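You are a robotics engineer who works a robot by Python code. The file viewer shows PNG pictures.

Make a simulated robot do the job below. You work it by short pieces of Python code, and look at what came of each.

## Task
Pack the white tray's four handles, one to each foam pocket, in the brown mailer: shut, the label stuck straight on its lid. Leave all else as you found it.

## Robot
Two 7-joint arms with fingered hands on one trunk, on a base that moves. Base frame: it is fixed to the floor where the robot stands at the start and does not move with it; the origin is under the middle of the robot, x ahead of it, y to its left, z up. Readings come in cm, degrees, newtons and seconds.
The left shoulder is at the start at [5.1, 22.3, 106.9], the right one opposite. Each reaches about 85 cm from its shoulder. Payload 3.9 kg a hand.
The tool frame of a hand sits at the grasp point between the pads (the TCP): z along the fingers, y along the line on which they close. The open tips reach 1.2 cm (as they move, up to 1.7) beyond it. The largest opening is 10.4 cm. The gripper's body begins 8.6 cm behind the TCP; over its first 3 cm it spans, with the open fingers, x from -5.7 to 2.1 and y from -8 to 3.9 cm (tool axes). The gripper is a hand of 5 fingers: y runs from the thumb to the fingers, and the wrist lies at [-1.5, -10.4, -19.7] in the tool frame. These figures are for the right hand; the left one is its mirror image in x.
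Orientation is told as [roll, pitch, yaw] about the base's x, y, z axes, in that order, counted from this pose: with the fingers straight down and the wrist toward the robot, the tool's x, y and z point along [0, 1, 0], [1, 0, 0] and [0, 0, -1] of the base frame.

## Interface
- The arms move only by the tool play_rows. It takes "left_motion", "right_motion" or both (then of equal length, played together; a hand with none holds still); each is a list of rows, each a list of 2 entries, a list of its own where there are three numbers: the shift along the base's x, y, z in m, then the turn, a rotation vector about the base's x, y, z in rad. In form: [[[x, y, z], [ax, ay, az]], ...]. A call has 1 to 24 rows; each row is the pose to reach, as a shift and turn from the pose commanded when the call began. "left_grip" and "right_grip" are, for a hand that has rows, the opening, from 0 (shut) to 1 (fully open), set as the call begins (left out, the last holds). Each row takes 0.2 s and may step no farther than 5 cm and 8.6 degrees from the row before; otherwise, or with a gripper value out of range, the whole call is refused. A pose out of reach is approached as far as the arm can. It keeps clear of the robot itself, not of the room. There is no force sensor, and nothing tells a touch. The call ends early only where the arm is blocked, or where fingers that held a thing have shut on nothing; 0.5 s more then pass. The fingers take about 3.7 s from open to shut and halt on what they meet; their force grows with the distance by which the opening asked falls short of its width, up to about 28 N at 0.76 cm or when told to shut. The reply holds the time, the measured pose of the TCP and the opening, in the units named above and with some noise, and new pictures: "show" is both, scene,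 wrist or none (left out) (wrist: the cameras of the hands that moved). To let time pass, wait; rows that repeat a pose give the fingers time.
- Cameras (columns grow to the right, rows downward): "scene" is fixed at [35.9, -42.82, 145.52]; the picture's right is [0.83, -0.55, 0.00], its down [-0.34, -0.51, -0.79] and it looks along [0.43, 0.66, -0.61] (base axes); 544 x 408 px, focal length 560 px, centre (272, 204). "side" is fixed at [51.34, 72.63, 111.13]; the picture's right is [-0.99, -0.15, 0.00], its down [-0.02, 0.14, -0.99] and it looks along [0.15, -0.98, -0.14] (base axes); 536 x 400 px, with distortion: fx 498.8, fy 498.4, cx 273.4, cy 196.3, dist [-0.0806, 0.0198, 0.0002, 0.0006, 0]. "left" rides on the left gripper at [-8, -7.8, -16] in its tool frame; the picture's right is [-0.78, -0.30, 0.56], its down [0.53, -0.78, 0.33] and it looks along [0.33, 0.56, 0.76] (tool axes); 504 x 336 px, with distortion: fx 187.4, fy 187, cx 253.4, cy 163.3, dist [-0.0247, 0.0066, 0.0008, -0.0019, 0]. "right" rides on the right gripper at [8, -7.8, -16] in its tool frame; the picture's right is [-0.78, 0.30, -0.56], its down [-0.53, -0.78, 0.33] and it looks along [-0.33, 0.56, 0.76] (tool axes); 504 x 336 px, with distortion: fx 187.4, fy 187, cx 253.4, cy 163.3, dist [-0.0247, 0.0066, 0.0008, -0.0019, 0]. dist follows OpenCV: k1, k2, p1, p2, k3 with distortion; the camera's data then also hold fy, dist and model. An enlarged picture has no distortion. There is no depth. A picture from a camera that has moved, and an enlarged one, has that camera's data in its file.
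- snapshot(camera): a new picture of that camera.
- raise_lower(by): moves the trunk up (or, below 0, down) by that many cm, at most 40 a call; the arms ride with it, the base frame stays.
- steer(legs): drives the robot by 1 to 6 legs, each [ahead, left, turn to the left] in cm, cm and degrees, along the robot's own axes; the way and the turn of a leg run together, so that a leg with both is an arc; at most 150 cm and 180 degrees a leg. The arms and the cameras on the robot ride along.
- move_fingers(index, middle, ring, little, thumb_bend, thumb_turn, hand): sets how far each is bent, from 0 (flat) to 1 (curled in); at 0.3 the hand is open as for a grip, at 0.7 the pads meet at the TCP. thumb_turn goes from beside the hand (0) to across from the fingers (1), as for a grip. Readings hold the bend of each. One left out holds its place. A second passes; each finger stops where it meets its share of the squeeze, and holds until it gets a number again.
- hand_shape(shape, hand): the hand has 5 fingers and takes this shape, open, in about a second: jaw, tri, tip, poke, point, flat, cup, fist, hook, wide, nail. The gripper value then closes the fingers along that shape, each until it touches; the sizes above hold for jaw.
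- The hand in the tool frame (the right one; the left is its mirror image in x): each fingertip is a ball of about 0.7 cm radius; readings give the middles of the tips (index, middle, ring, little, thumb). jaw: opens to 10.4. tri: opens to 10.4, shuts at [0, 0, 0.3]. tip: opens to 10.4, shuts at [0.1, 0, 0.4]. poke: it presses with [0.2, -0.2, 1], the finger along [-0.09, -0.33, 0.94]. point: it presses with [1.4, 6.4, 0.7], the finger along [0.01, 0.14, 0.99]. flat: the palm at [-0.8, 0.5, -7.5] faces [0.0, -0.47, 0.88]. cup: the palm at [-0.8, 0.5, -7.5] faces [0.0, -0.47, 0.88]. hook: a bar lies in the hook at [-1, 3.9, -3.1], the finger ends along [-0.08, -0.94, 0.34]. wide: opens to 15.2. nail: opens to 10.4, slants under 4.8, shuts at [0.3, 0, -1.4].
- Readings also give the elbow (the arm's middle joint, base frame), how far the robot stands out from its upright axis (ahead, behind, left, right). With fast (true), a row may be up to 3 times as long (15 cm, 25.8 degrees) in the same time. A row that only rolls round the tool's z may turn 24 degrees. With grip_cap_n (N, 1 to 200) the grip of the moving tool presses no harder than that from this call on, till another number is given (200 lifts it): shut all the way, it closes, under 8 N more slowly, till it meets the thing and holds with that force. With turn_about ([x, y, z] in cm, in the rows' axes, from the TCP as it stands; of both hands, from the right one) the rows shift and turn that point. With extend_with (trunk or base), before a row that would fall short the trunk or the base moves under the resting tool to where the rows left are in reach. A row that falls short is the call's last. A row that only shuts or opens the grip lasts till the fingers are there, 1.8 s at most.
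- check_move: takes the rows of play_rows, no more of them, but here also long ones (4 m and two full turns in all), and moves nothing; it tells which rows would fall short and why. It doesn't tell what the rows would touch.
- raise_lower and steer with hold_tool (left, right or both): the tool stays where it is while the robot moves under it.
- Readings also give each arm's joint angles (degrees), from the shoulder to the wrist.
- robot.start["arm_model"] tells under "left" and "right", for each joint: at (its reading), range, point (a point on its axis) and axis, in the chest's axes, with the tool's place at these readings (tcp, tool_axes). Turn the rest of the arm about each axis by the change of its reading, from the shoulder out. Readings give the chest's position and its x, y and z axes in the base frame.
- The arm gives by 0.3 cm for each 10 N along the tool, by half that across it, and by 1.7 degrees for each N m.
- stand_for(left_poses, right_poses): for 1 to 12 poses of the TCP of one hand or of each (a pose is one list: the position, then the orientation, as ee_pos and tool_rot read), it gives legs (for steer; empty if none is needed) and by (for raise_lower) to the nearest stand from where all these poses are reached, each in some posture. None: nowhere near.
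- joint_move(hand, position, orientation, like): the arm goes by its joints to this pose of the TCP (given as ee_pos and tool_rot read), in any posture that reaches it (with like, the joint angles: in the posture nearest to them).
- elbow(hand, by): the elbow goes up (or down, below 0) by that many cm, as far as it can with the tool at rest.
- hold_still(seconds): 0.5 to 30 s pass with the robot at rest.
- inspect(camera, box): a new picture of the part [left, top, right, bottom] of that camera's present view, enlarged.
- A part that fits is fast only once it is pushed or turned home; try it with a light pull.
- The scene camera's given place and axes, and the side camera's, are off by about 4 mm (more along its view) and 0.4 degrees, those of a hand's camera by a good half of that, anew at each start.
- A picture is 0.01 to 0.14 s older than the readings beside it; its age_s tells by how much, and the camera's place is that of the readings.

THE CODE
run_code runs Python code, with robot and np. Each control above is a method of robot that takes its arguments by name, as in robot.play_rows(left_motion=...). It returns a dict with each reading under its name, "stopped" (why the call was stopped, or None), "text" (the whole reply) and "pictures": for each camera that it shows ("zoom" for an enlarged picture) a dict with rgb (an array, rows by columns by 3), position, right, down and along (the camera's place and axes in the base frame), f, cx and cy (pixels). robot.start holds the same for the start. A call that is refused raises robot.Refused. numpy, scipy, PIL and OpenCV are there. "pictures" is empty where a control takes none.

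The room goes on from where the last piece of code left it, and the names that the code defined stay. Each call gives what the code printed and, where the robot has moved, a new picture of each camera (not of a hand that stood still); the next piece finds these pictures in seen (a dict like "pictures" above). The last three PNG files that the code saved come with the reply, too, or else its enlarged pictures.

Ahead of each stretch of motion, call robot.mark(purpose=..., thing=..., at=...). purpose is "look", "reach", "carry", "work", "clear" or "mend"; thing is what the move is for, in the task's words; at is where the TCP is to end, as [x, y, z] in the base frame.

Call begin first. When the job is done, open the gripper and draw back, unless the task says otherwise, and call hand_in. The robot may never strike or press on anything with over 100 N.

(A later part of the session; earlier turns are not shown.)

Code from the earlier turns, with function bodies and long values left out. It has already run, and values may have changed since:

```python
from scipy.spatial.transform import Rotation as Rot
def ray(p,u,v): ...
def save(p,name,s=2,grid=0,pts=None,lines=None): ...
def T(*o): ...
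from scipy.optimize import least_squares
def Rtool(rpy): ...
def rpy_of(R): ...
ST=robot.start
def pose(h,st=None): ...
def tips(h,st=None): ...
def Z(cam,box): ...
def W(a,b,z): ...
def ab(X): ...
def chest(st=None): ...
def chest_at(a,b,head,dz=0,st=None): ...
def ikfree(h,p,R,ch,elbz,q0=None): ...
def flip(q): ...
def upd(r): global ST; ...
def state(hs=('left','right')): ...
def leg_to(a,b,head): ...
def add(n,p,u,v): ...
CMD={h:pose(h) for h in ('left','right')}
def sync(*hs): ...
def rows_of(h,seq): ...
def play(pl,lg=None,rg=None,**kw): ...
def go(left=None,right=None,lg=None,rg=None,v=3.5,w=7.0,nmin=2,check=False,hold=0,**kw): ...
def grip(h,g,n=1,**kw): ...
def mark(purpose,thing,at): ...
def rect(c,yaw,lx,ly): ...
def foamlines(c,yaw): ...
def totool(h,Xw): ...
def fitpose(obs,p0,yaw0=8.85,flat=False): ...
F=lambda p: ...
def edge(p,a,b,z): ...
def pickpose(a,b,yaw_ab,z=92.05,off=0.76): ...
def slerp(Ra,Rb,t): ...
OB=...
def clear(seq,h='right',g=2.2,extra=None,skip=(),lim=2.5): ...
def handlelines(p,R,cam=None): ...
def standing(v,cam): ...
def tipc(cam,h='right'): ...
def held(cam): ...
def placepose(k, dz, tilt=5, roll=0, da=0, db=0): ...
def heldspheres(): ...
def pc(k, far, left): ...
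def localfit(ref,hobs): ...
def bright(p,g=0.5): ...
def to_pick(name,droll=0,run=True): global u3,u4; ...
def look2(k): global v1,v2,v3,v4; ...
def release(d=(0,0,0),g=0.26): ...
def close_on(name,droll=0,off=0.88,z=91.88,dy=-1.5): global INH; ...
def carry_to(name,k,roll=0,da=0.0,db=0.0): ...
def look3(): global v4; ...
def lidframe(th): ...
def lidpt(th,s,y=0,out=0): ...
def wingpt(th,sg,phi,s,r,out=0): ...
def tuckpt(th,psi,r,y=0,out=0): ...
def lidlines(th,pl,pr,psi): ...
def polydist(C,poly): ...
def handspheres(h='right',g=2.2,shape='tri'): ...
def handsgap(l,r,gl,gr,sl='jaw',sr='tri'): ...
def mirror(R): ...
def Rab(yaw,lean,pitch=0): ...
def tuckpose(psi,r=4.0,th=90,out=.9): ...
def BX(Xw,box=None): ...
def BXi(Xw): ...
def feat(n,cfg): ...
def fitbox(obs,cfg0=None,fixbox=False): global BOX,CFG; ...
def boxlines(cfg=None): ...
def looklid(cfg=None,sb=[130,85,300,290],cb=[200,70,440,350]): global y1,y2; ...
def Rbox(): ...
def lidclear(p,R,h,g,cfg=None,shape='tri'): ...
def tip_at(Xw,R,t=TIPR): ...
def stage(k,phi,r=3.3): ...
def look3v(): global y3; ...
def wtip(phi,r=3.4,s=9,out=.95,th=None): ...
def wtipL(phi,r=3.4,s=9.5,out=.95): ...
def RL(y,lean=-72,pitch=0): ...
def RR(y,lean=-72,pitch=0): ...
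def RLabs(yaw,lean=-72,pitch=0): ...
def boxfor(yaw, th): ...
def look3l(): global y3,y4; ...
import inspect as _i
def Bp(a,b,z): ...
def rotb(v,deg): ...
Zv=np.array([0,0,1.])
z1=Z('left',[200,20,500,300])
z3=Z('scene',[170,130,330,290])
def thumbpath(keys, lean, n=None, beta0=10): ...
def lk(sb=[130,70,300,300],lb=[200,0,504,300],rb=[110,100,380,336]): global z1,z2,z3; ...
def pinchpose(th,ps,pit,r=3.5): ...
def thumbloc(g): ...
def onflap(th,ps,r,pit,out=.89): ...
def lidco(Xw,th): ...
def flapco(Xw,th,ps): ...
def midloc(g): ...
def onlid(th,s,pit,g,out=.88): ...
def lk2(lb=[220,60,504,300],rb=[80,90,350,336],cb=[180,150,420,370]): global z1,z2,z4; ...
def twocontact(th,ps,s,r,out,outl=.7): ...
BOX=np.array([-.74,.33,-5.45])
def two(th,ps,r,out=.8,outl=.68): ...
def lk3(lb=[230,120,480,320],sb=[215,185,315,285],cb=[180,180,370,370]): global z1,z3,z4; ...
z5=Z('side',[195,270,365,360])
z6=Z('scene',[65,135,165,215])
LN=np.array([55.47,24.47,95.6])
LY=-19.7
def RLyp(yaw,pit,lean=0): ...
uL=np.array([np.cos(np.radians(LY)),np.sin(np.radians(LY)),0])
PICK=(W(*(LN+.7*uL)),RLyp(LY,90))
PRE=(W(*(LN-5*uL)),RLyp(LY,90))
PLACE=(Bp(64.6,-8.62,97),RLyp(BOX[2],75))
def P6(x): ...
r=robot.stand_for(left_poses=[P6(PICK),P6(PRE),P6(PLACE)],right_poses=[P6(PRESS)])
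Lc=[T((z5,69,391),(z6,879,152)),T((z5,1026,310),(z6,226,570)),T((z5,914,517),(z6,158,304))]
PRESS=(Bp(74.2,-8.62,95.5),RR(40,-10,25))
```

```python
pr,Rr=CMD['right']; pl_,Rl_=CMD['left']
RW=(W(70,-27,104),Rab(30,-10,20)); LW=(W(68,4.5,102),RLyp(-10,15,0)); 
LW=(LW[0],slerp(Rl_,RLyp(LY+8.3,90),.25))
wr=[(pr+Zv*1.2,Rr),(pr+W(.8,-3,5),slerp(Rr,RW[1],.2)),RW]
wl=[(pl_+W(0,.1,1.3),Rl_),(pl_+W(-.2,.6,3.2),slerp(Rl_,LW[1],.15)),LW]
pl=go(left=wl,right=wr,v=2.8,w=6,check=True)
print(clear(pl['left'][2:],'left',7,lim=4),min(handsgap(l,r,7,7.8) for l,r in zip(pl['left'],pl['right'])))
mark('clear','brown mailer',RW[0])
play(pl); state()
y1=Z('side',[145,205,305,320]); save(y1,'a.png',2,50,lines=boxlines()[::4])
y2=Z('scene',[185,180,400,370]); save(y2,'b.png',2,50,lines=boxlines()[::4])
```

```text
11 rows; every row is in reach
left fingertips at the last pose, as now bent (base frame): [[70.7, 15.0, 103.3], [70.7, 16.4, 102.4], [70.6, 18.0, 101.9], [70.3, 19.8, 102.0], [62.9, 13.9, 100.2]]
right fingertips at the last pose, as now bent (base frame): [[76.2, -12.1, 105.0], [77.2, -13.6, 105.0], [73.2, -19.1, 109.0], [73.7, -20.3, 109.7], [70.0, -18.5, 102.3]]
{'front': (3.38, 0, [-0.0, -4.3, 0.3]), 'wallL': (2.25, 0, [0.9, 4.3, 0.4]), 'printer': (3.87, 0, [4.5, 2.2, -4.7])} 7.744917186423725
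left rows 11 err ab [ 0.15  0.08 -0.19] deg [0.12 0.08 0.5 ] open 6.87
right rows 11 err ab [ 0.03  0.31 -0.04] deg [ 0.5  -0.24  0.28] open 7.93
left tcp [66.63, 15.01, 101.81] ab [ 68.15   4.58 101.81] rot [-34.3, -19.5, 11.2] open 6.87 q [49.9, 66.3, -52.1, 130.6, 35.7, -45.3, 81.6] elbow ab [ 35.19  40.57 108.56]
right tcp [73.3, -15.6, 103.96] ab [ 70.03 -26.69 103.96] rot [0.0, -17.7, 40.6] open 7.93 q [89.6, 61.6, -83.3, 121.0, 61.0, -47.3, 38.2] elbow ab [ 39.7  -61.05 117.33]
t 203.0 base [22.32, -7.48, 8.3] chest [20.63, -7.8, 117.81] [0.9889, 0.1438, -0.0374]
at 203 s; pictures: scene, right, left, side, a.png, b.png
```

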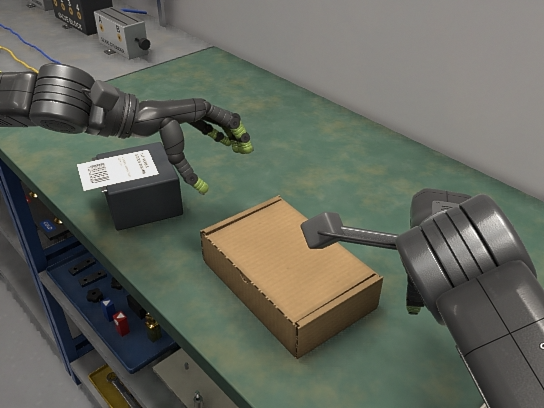

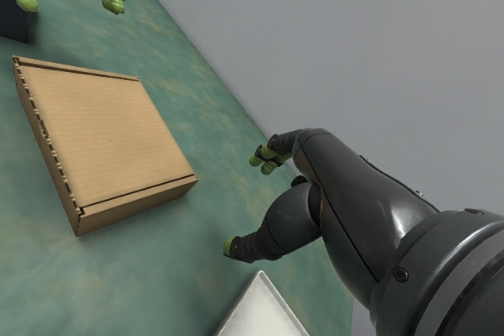

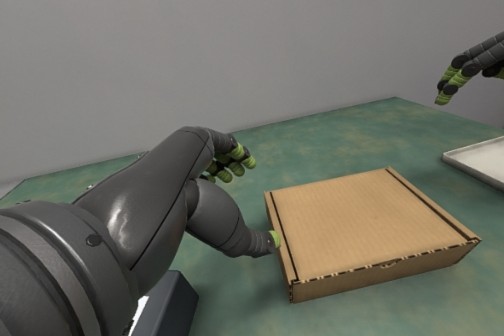

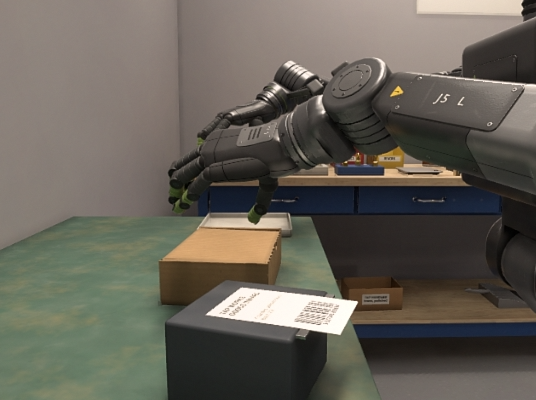

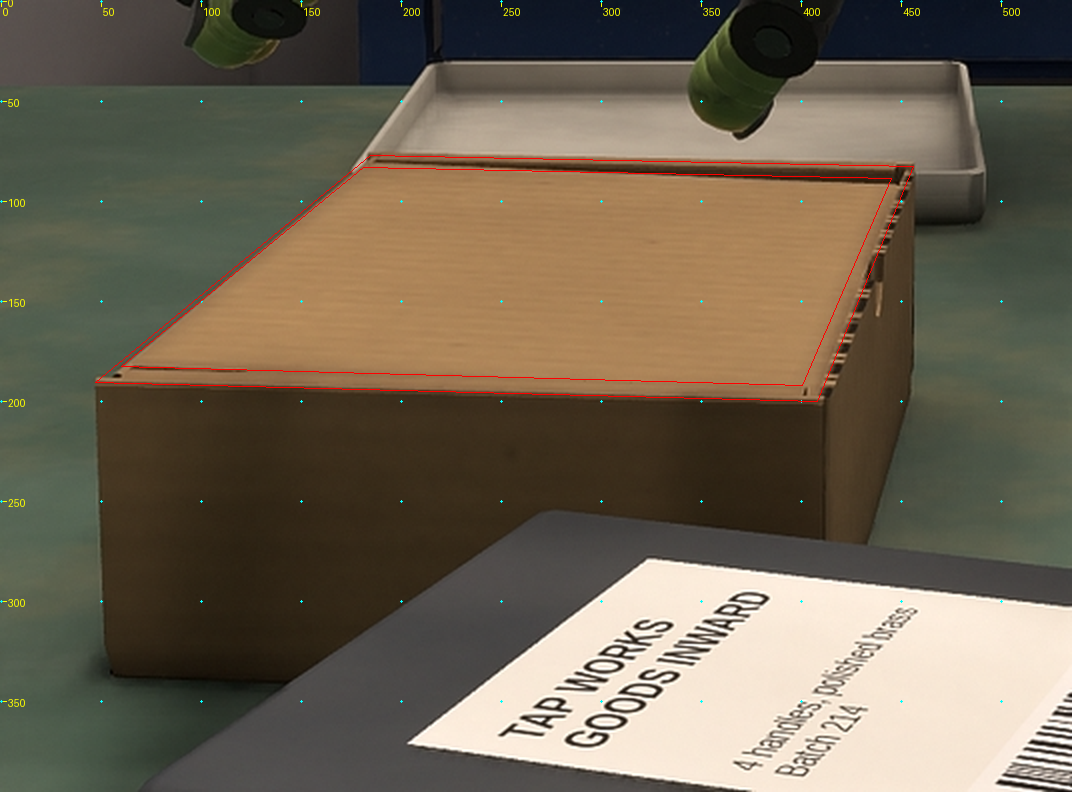

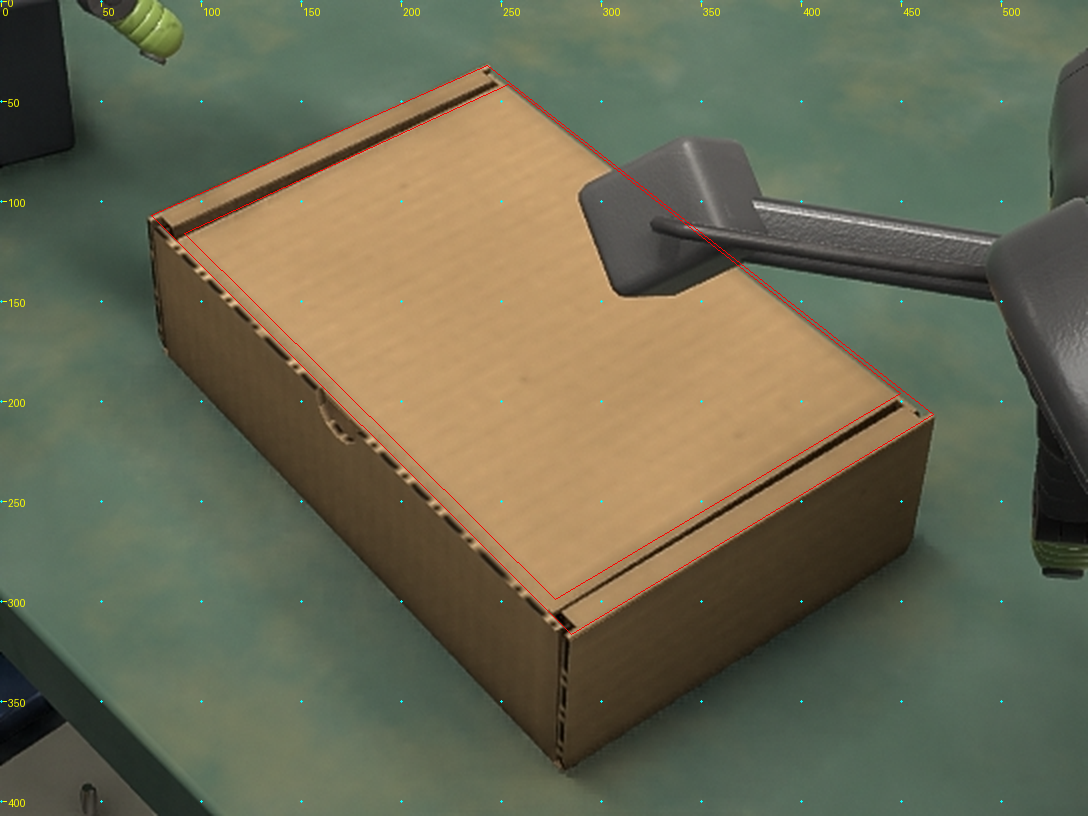

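```python
leg=leg_to(7,1,0); print(leg)
mark('reach','label',PICK[0])
r=upd(robot.steer(legs=[leg])); print(r['stopped']); sync(); state()
r=upd(robot.hand_shape(shape='tri',hand='left')); print(ST['left_fingertips'],ST['left_opening'])
pl_,Rl_=CMD['left']
PRE=(W(*(LN-3.0*uL)),RLyp(LY,90))
wl=[(W(48.5,18,100.5),slerp(Rl_,PRE[1],.6)),(W(*(LN-6.3*uL))+Zv*.3,slerp(Rl_,PRE[1],.97)),PRE]
pl=go(left=wl,v=2.8,w=6.5,check=True)
OB['label']=([54,17,95.3],[67.5,28.1,95.8])
print(clear(pl['left'],'left',8,lim=6))
for p,R in pl['left'][::2]:
    q,e,pts=ikfree('left',p,R,chest(),102,q0=[30,40,-50,100,-50,-60,130]); print(ab(p).round(1),q.round(0),ab(pts[3]).round(0),round(handsgap((p,R),CMD['right'],8,8),1))
```

```text
[-14.83861364357255, 10.655159037512604, -8.3]
None
left tcp [54.07, 18.08, 101.98] ab [ 56.21   9.55 101.98] rot [-34.5, -19.6, 3.1] open 6.87 q [49.8, 66.4, -52.0, 130.7, 35.6, -45.1, 81.8] elbow ab [ 28.95  49.94 108.68]
right tcp [56.23, -13.26, 104.05] ab [ 53.52 -21.75 104.05] rot [-0.1, -17.7, 32.3] open 7.93 q [89.6, 61.7, -83.2, 121.2, 60.9, -47.3, 38.3] elbow ab [ 18.91 -51.66 117.22]
t 205.0 base [7.3, 2.03, 0.1] chest [5.3, 2.13, 117.81] [0.9993, 0.0007, -0.0366]
[[-0.78, 5.76, 0.32], [0.89, 5.92, 0.36], [2.56, -0.8, -5.16], [3.64, -0.98, -5.67], [0.0, -5.84, 0.21]] 10.06
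14 rows; left hand would fall short: row 4, 5, 6, 7 (row 4: joint 4 at its end (1 is at the shoulder); short by 1.4 cm and 5.0 degrees; another posture of the arm reaches the last pose; with extend_with the robot looks for a place from which the rows are in reach)
left fingertips at the last pose, as now bent (base frame): [[48.2, 32.3, 101.3], [48.7, 34.0, 101.4], [43.6, 36.6, 94.7], [43.2, 37.9, 94.6], [48.3, 33.1, 89.6]]
{'label': (3.51, 13, [3.0, 2.5, -3.6]), 'table': (1.79, 13, [-0.0, -4.8, 0.3]), 'printer': (1.27, 13, [-0.0, -4.8, 0.3])}
[ 55.2  10.  102. ] [ 27.  58. -27. 134.  34. -52.  69.] [ 26.  48. 102.] 26.3
[ 51.8  12.  101.8] [  8.  62. -20. 143.   8. -45.  80.] [ 21.  50. 102.] 28.5
[ 49.5  14.6 101.3] [-14.  62. -11. 144. -27. -35.  97.] [ 15.  52. 102.] 31.4
[ 48.5  17.4 100.7] [-29.  59.  -6. 142. -65. -33. 119.] [ 10.  51. 102.] 34.5
[48.8 20.9 99.3] [ -34.   57.   -6.  133. -100.  -40.  145.] [  8.  51. 102.] 38.2
[49.4 25.4 96.8] [ -30.   59.  -14.  118. -117.  -59.  158.] [ 10.  51. 102.] 42.8
[51.8 25.9 95.6] [ -10.   63.  -36.  108. -115.  -72.  156.] [ 15.  51. 102.] 43.1
at 206 s; pictures: scene, right, left, side
```

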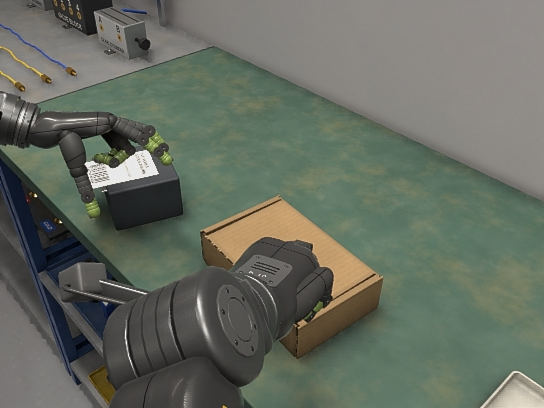

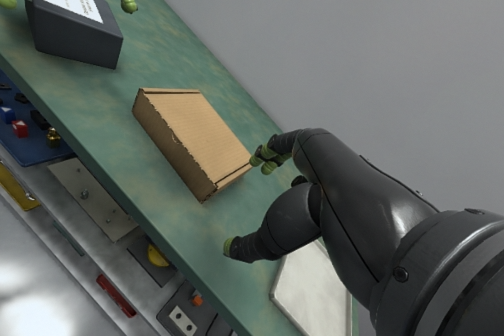

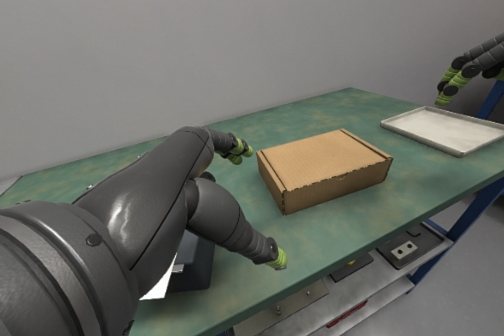

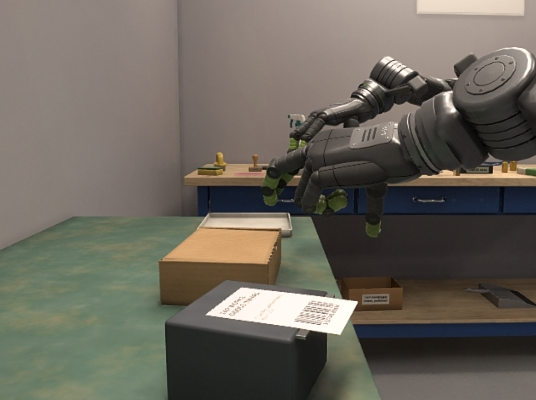

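```python
PRE=(W(*(LN-2.2*uL)),RLyp(LY,90))
wl=[(W(53.6,13,99.3),slerp(Rl_,PRE[1],.42)),(W(51.3,19,97.0),slerp(Rl_,PRE[1],.8)),(W(51.7,24.6,95.8),slerp(Rl_,PRE[1],.98)),PRE]
pl=go(left=wl,v=2.3,w=6.5,check=True)
OB['printer']=([57,14,88],[71,30,95.7])
for i,(p,R) in enumerate(pl['left']):
    g=max(3.0,10.1-.56*(i+1))
    q,e,pts=ikfree('left',p,R,chest(),102,q0=[30,40,-50,100,-50,-60,130]); print(ab(p).round(1),q.round(0),clear([(p,R)],'left',g,lim=4))
```

```text
14 rows; every row is in reach
left fingertips at the last pose, as now bent (base frame): [[49.0, 32.2, 101.3], [49.4, 33.8, 101.4], [44.3, 36.4, 94.7], [44.0, 37.7, 94.6], [49.1, 33.0, 89.6]]
[ 55.9   9.8 101.7] [ 29.  57. -29. 132.  34. -51.  69.] {}
[ 55.4  10.3 101.1] [ 24.  59. -30. 135.  21. -47.  75.] {}
[ 54.8  11.  100.5] [ 18.  61. -30. 137.   5. -43.  83.] {}
[ 54.3  11.8 100. ] [ 12.  62. -31. 138. -12. -40.  92.] {}
[53.8 12.7 99.4] [  6.  63. -31. 137. -30. -39. 102.] {}
[53.2 13.7 98.9] [  2.  63. -32. 136. -48. -40. 112.] {'label': (3.83, 0, [-0.0, -4.2, 0.3])}
[52.5 14.9 98.4] [ -3.  63. -33. 134. -65. -43. 122.] {'label': (3.19, 0, [-0.0, -4.0, 0.3])}
[51.9 16.3 97.9] [ -6.  63. -34. 131. -80. -47. 131.] {'label': (2.82, 0, [-0.0, -3.7, 0.3])}
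[51.4 17.9 97.3] [ -8.  63. -35. 127. -92. -52. 138.] {'label': (2.82, 0, [-0.0, -3.4, 0.3])}
[51.3 19.8 96.8] [  -9.   63.  -37.  122. -102.  -59.  144.] {'label': (2.68, 0, [-0.0, -3.1, 0.3])}
[51.4 21.9 96.3] [  -9.   63.  -38.  117. -108.  -65.  149.] {'label': (2.4, 0, [-0.0, -2.8, 0.3])}
[51.6 24.1 95.9] [  -8.   63.  -38.  111. -112.  -70.  153.] {'label': (2.13, 0, [-0.0, -2.5, 0.3])}
[52.6 25.1 95.7] [  -4.   64.  -42.  108. -112.  -73.  154.] {'table': (3.61, 0, [-0.1, -3.2, -1.6]), 'printer': (3.31, 0, [-0.0, -2.3, 0.3]), 'label': (1.44, 0, [0.9, 2.3, 0.4])}
[53.4 25.2 95.6] [  -2.   64.  -44.  106. -112.  -73.  155.] {'table': (3.34, 0, [-0.1, -3.2, -1.6]), 'printer': (2.52, 0, [-0.0, -2.3, 0.3]), 'label': (1.26, 0, [-0.0, -2.3, 0.3])}
at 206 s; pictures: scene, side
```

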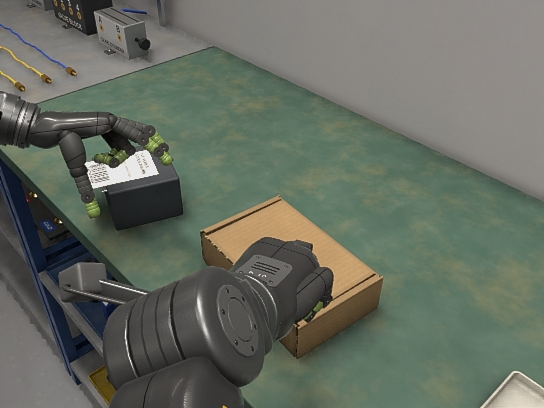

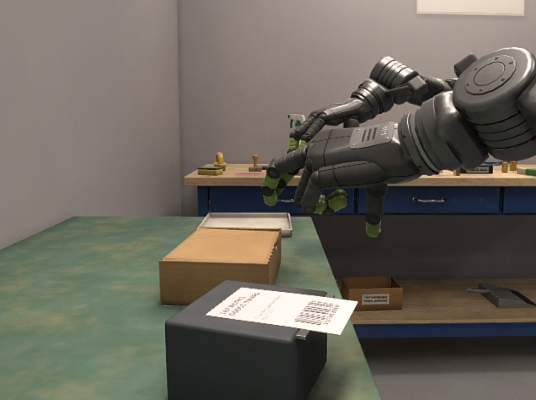

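```python
for o in [((z5,694,528),(z6,305,235)),((z5,879,267),(z6,408,577))]:
    c=ab(T(*o)[0]); print(c,(c-LN)@uL)
PICK=(W(*(LN+.8*uL))-Zv*.08,RLyp(LY,90))
wl=wl[:3]+[(W(*(LN-1.8*uL))-Zv*.05,PICK[1]),PICK]
mark('reach','label',PICK[0])
go(left=wl,v=2.3,w=6.5,lg=2.2/10.4)
state(('left',)); print(ST['left_fingertips'],[ab(t).round(2) for t in tips('left')[[0,1,4]]])
def lkl():
    global z1,z3,z4
    P=tips('left')
    z1=Z('left',[150,70,370,290]); save(z1,'a.png',2,50,pts=P)
    z3=Z('side',[195,240,425,380]); save(z3,'b.png',2,50,pts=P)
    z4=Z('scene',[45,125,175,225]); save(z4,'c.png',2,50,pts=P)
lkl()
```

```text
[59.4  28.29 95.61] 2.414090459112573
[56.07 18.99 95.59] 2.413331707562712
left rows 16 err ab [-0.07 -0.11 -0.14] deg [-0.   -0.   -0.25] open 2.24
left tcp [51.78, 32.44, 95.38] ab [56.15 24.09 95.38] rot [38.0, -90.0, -49.1] open 2.24 q [-0.4, 58.3, -38.6, 103.1, -114.8, -66.3, 156.9] elbow ab [17.76 49.43 99.27]
t 209.5 base [7.3, 2.03, 0.1] chest [5.33, 2.17, 117.83] [0.9993, 0.0007, -0.0368]
[[-0.87, 1.87, 0.4], [0.92, 1.74, 0.42], [2.46, -0.72, -5.52], [3.6, -0.77, -6.11], [0.06, -1.94, 0.24]] [array([56.23, 23.13, 97.25]), array([56.86, 24.81, 97.12]), array([56.4 , 24.06, 93.44])]
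at 210 s; pictures: scene, left, side, a.png, b.png, c.png
```

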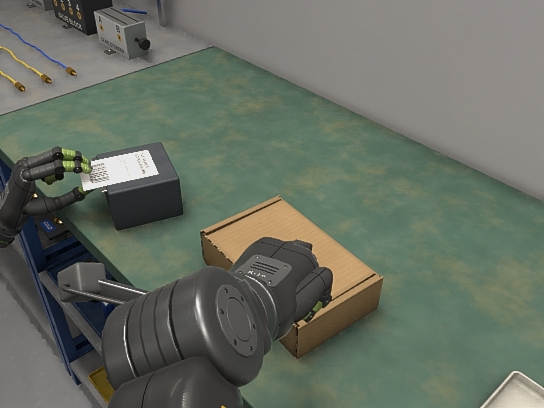

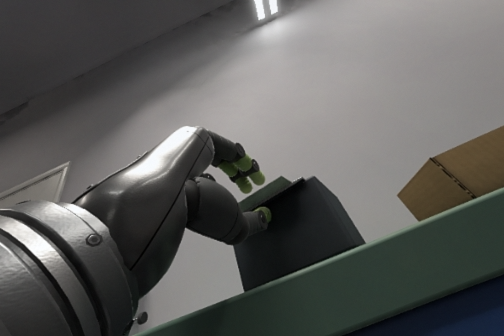

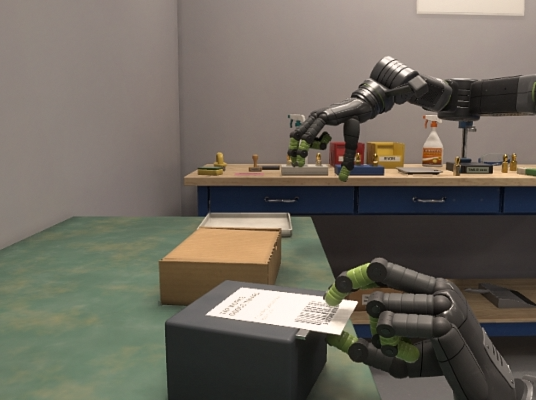

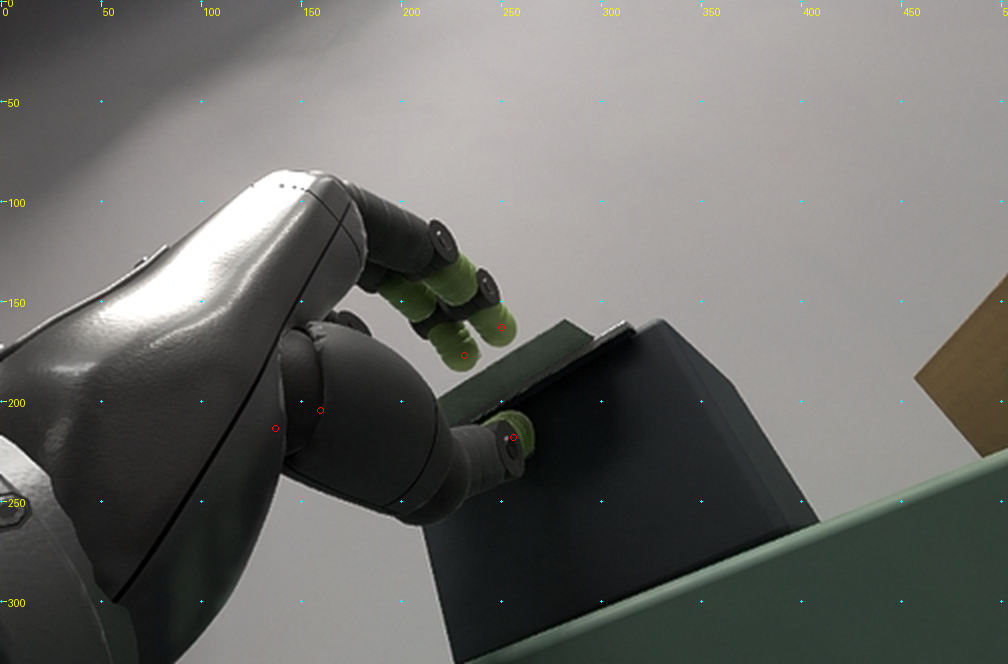

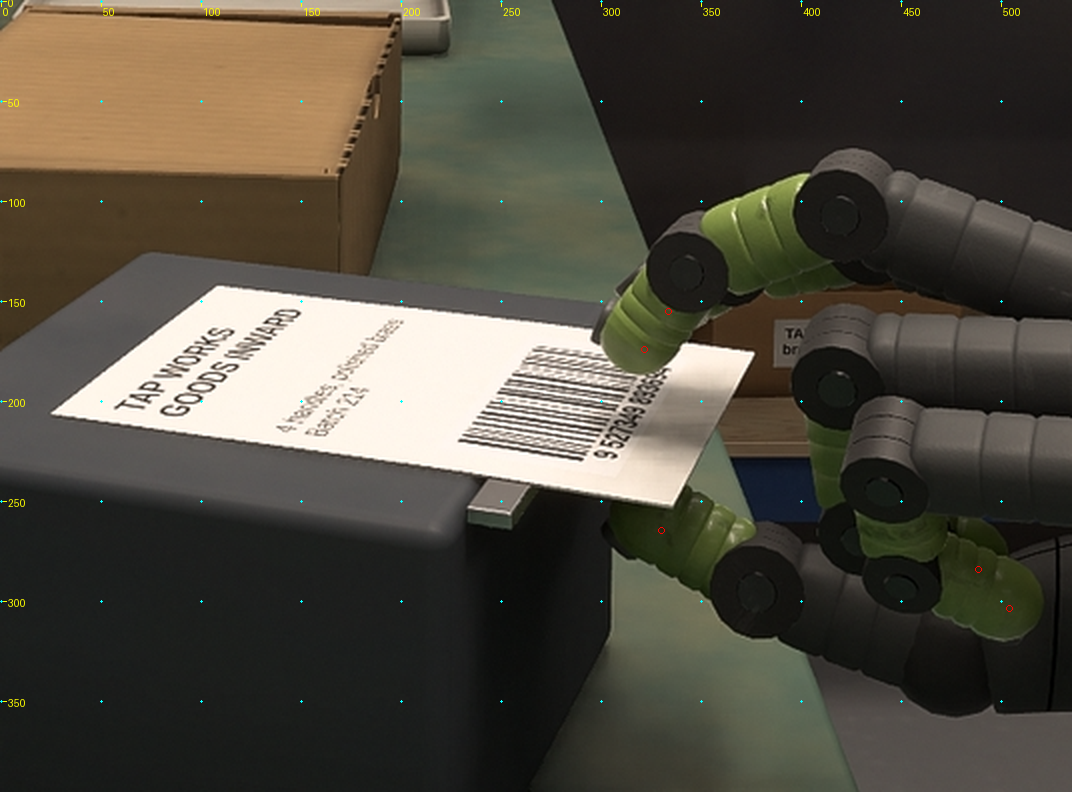

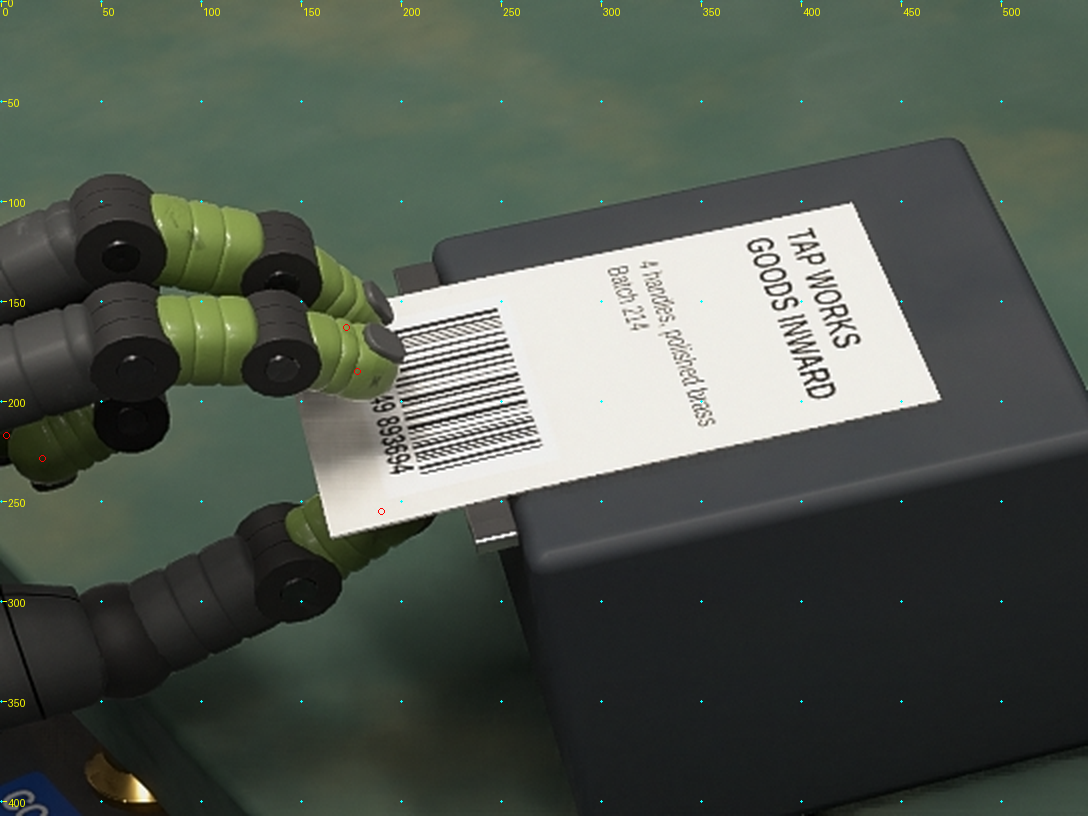

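```python
pl_,Rl_=CMD['left']
G=(pl_+W(.07,.08,.28),Rl_)
play({'left':[G]*5},lg=0,grip_cap_n=12)
print(ST['left_fingertips'],[ab(t).round(2) for t in tips('left')[[0,1,4]]])
z3=Z('side',[195,240,425,380]); save(z3,'d.png',2,50,pts=tips('left'))
lkl()
```

```text
left rows 5 err ab [ 0.03 -0.16 -0.06] deg [ 0.09  0.05 -0.15] open 0.01
[[-0.92, 0.21, 0.39], [0.85, 0.22, 0.28], [2.44, -0.67, -5.59], [3.68, -0.8, -6.29], [-0.01, -0.75, 0.32]] [array([56.38, 23.12, 95.95]), array([56.87, 24.83, 95.96]), array([56.62, 24.01, 94.99])]
at 211 s; pictures: scene, left, side, a.png, b.png, c.png
```

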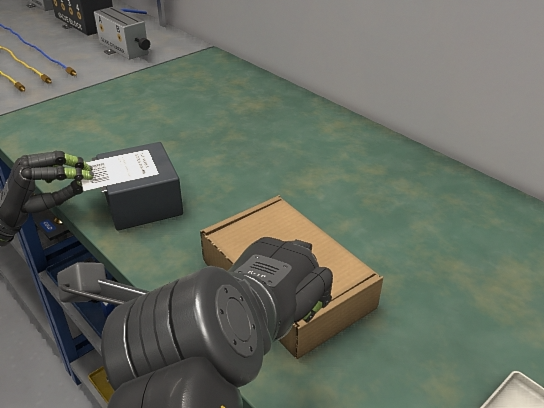

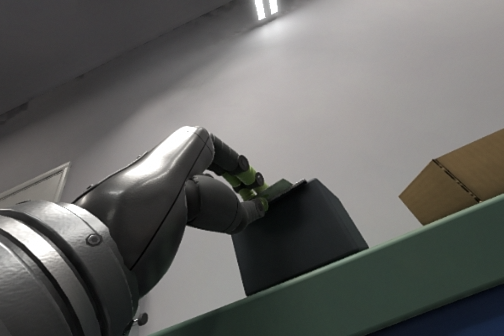

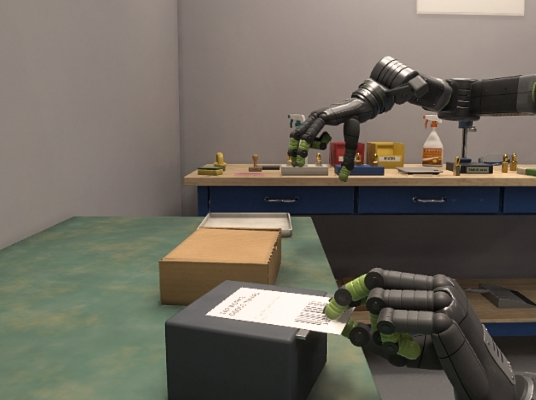

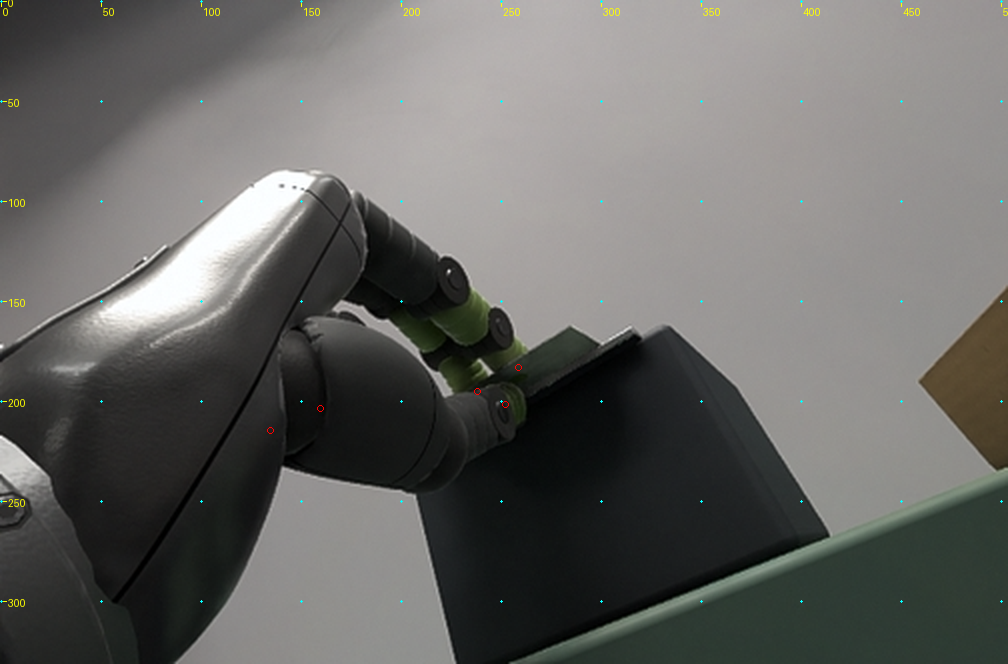

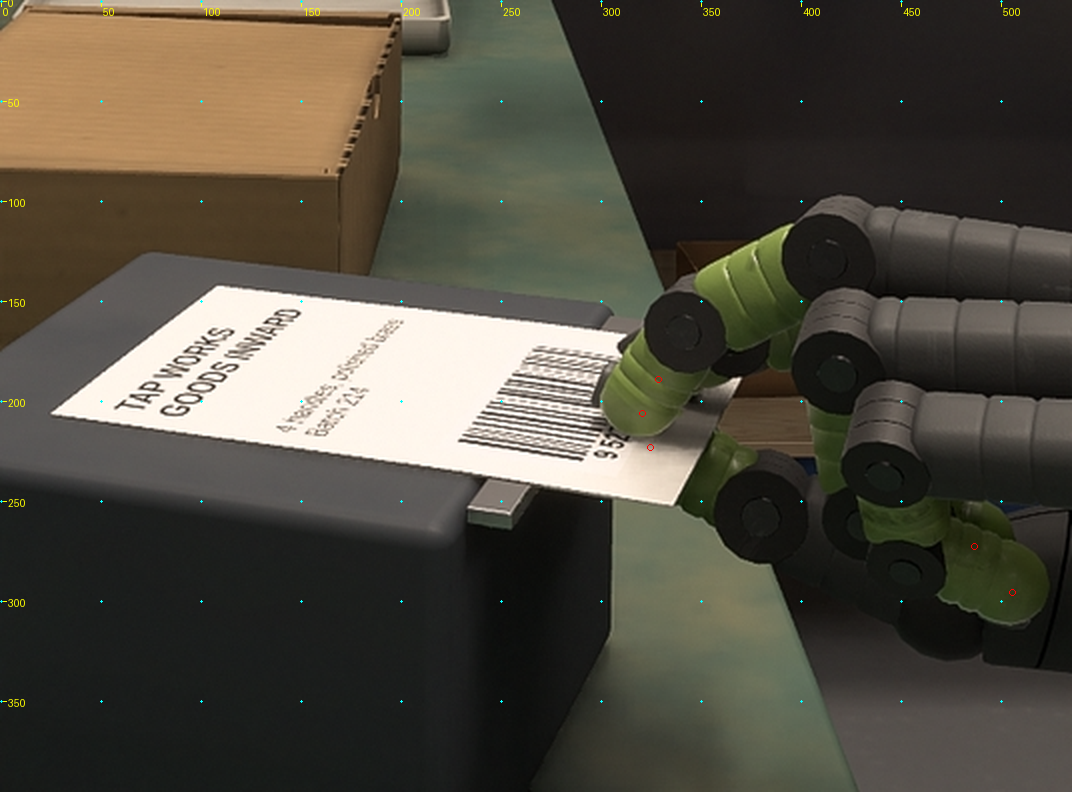

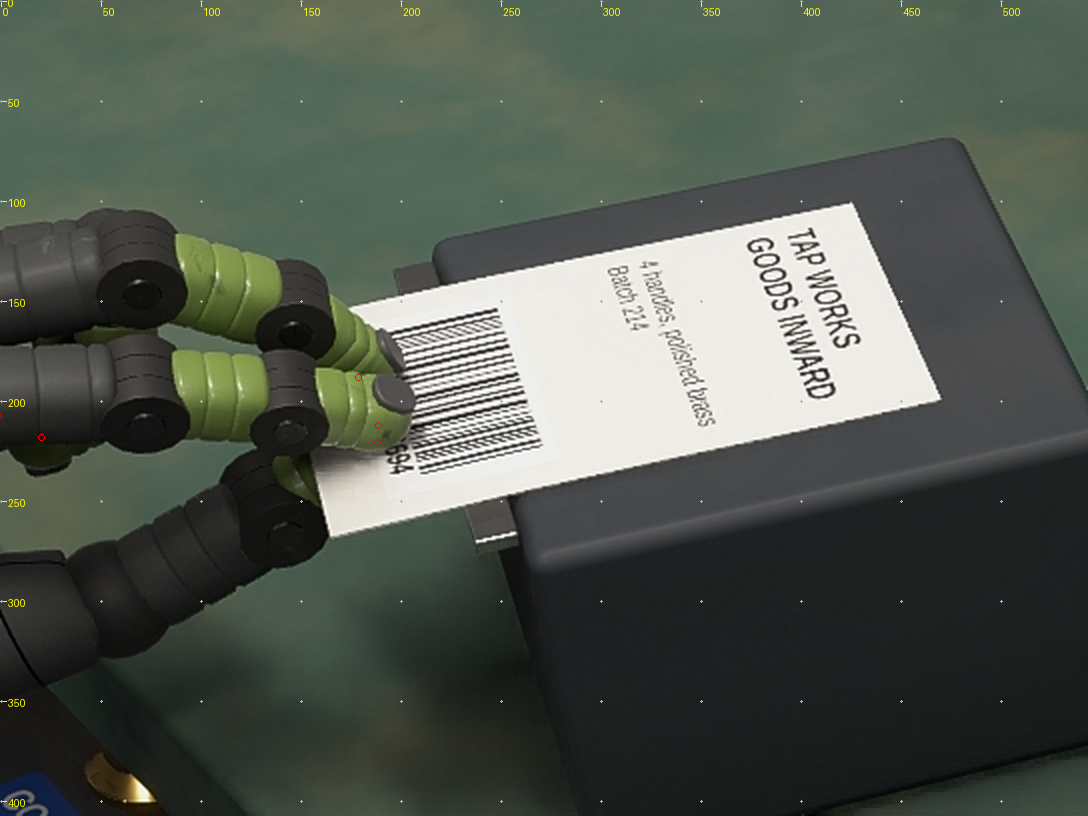

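```python
pl_,Rl_=CMD['left']; uW=W(*uL)
seq=[(pl_-uW*a_+Zv*z_,Rl_) for a_,z_ in [(.15,.15),(.45,.45),(.85,.95),(1.3,1.7),(1.65,2.6),(1.9,3.4),(2,3.8)]]
mark('carry','label',Bp(64.6,-8.62,97))
try: play({'left':seq})
except RuntimeError as e: print(e)
print(ST['left_fingertips'],[ab(t).round(2) for t in tips('left')[[0,1,4]]])
P=tips('left')
z1=Z('left',[150,70,370,290]); save(z1,'a.png',2,50,pts=P)
z3=Z('side',[195,215,435,365]); save(z3,'b.png',2,50,pts=P)
z4=Z('scene',[40,110,175,225]); save(z4,'c.png',2,50,pts=P)
```

```text
left rows 7 err ab [-0.03 -0.12 -0.02] deg [ 0.1   0.17 -0.15] open 0.01
[[-0.93, 0.27, 0.43], [0.85, 0.22, 0.28], [2.48, -0.46, -6.46], [3.81, -0.65, -6.94], [0.11, -0.79, 0.15]] [array([54.47, 23.81, 99.85]), array([54.93, 25.53, 99.8 ]), array([54.55, 24.88, 98.79])]
at 213 s; pictures: scene, left, side, a.png, b.png, c.png
```

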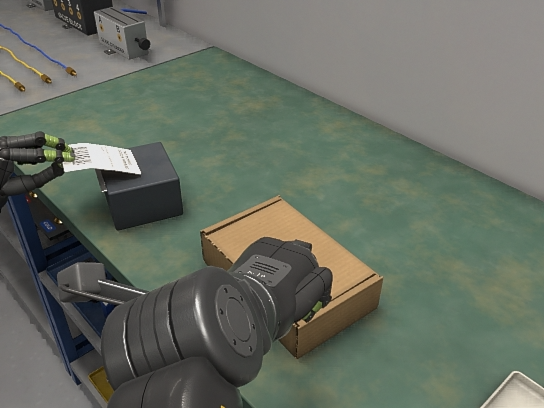

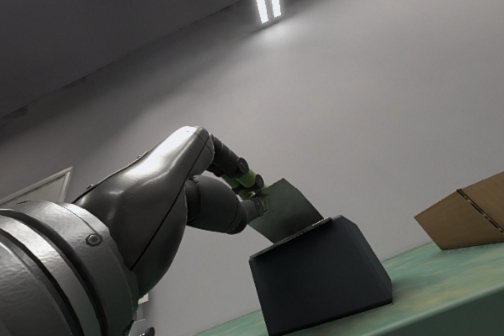

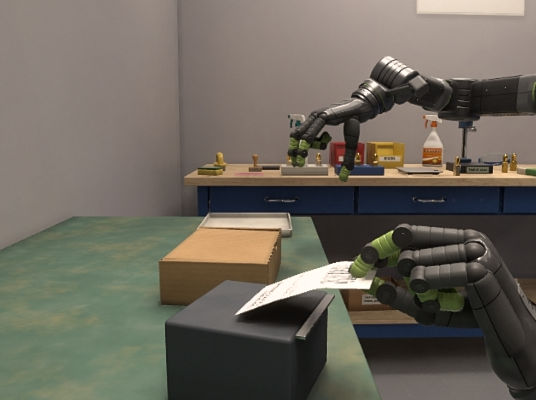

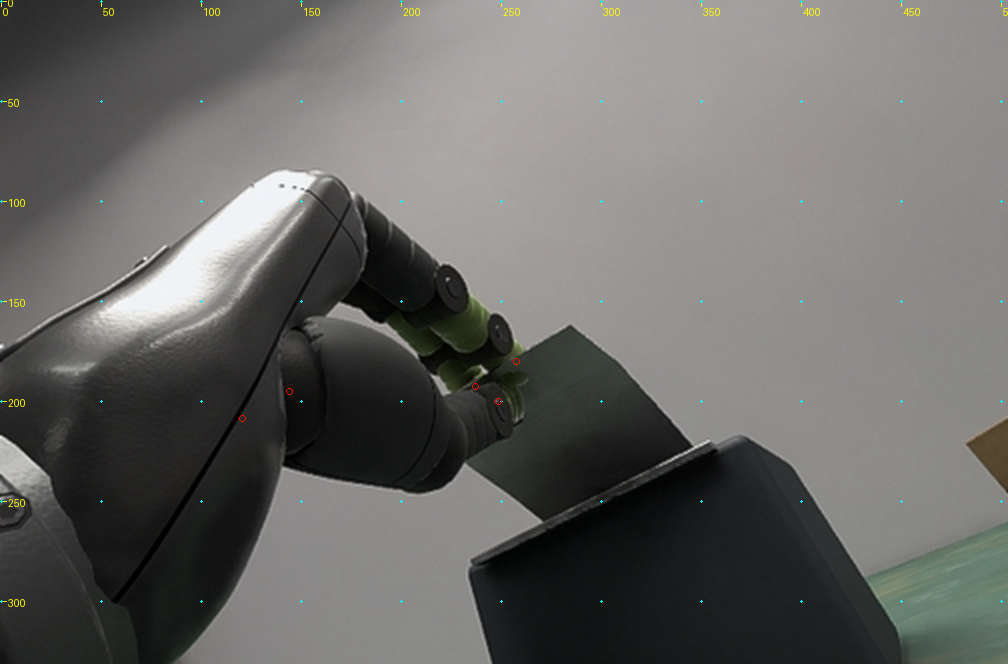

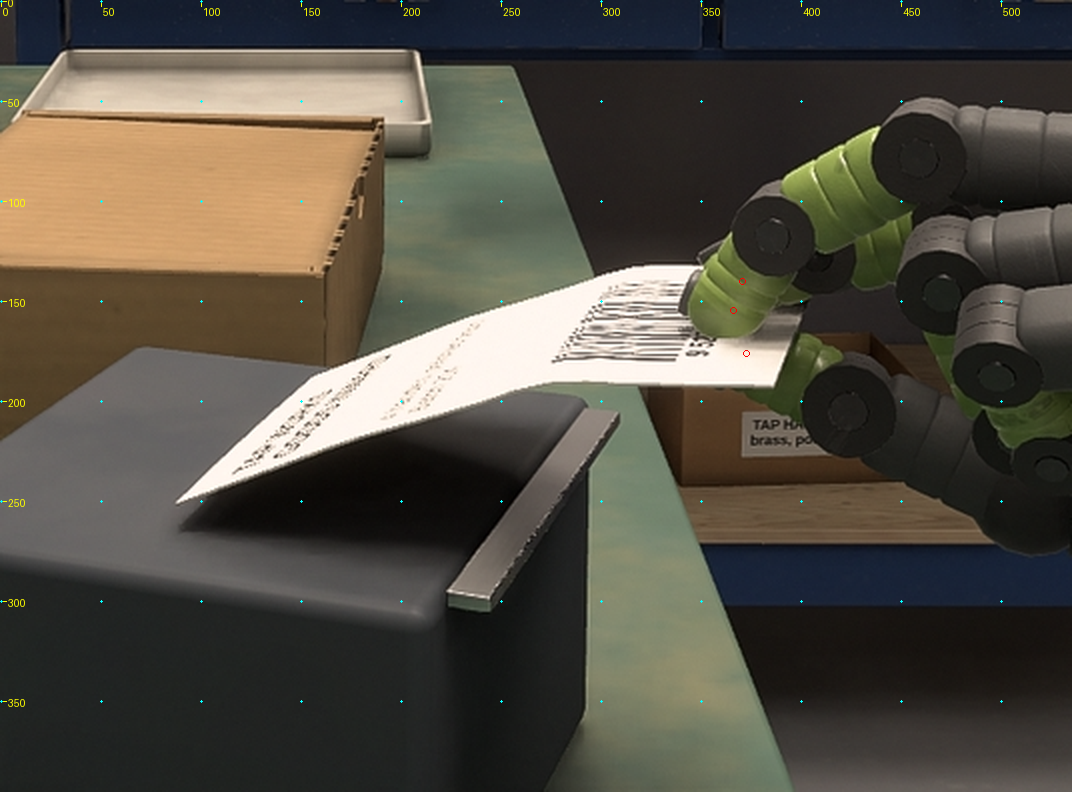

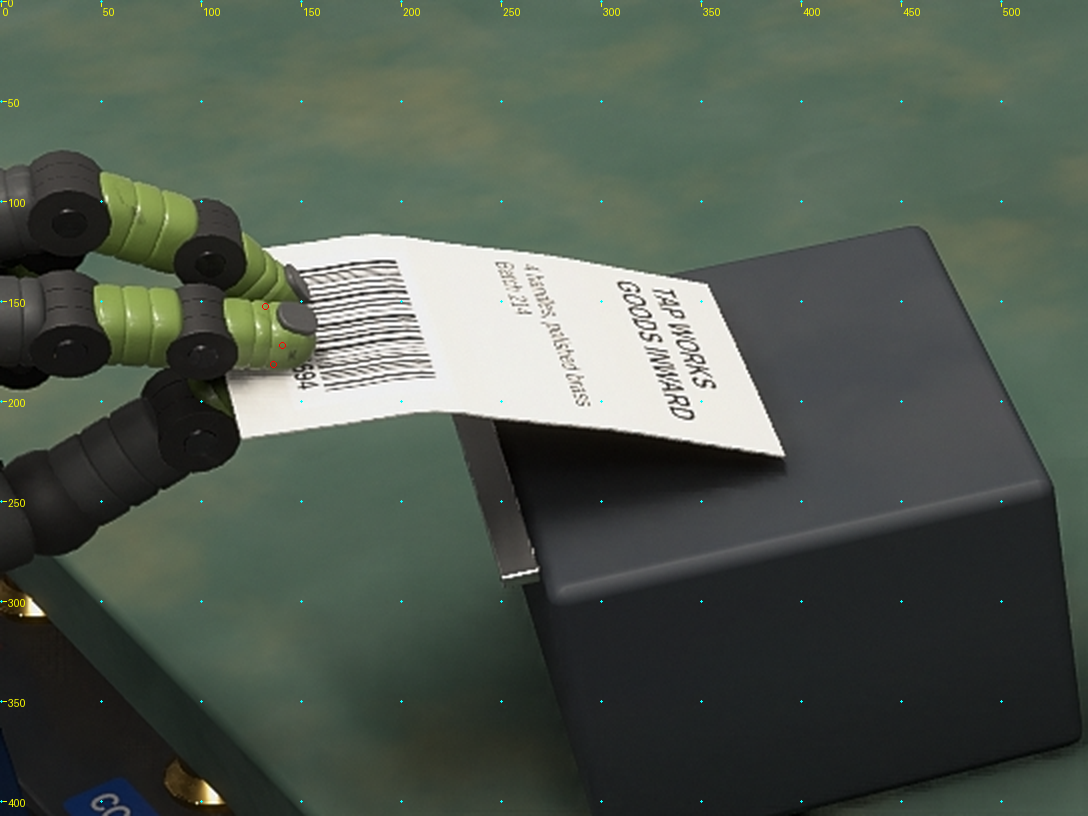

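```python
obs={'FL':((z3,176,503),(z4,708,285)),'FR':((z3,310,378),(z4,785,456)),'NL':((z3,774,386),),'NR':((z4,243,438),),'H1L':((z3,545,381),(z4,378,233)),'H1R':((z3,627,265),(z4,435,409))}
pl_,Rl_=pose('left'); LH={}
for k,o in obs.items():
    if len(o)==2:
        c,e=T(*o); LH[k]=Rl_.T@(c-pl_); print(k,ab(c),e,LH[k])
def labelpts(x):
    # x: near-edge middle (3), yaw, roll, three slopes ; base frame
    Rl=Rot.from_euler('ZYX',[x[3]+8.85,x[5],x[4]],degrees=True).as_matrix(); c=[np.array(x[:3])]
    for d in (0,x[6]-x[5],x[7]-x[5]): c.append(c[-1]+3.8*(Rl@[np.cos(np.radians(d)),0,-np.sin(np.radians(d))]))
    w=Rl[:,1]*3.79
    return {n+s:c[i]+sg*w for i,n in enumerate(('N','H1','H2','F')) for s,sg in (('L',1),('R',-1))}
def labelline(x):
    P=labelpts(x); return np.array([P[k] for k in ('NL','H1L','H2L','FL','FR','H2R','H1R','NR','NL')])
def fitlabel(obs,x0):
    def res(x):
        P=labelpts(x); r=list((x-x0)*.002)
        for k,os_ in obs.items():
            for p,u,v in os_:
                o,d=ray(p,(u-1)/2,(v-1)/2); r+=list(np.cross(P[k]-o,d)*(.4 if k[0]=='H' else 1))
        return np.array(r)
    s=least_squares(res,x0); print('label',ab(s.x[:3]),s.x[3:].round(2),'res',np.linalg.norm(s.fun[8:].reshape(-1,3),axis=1)); return s.x
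LX=fitlabel(obs,np.r_[W(53.5,25.2,99.5),-19.7,0,5,23,29])
print({k:(Rl_.T@(v-pl_)).round(2) for k,v in labelpts(LX).items()})
mark('reach','label',Bp(73.5,-8.62,96))
r=upd(robot.hand_shape(shape='poke',hand='right')); print(ST['right_fingertips'],ST['right_opening'])
```

```text
FL [64.95 25.35 96.11] [0.04, 0.04] [ 4.08 -3.43  9.78]
FR [62.61 18.25 96.09] [0.02, 0.02] [-3.4  -3.45  9.99]
H1L [58.48 27.6  99.17] [0.03, 0.03] [ 4.   -0.4   2.92]
H1R [56.11 20.45 99.19] [0.06, 0.06] [-3.53 -0.38  3.12]
label [53.64 25.21 99.52] [-18.35  -0.1    4.63  18.52  29.67] res [0.06 0.02 0.05 0.03 0.02 0.02 0.02 0.03 0.06 0.01]
{'NL': array([ 3.9 , -0.07, -0.92]), 'NR': array([-3.68, -0.05, -0.72]), 'H1L': array([ 4.  , -0.37,  2.87]), 'H1R': array([-3.58, -0.35,  3.07]), 'H2L': array([ 4.09, -1.56,  6.47]), 'H2R': array([-3.49, -1.54,  6.67]), 'FL': array([ 4.17, -3.43,  9.78]), 'FR': array([-3.4 , -3.41,  9.98])}
[[0.17, 0.43, 0.45], [-0.87, -0.28, -4.44], [-2.53, -0.69, -4.99], [-3.86, -0.9, -5.72], [0.98, -0.14, -3.81]] 0.02
at 214 s; pictures: scene, right, left, side
```

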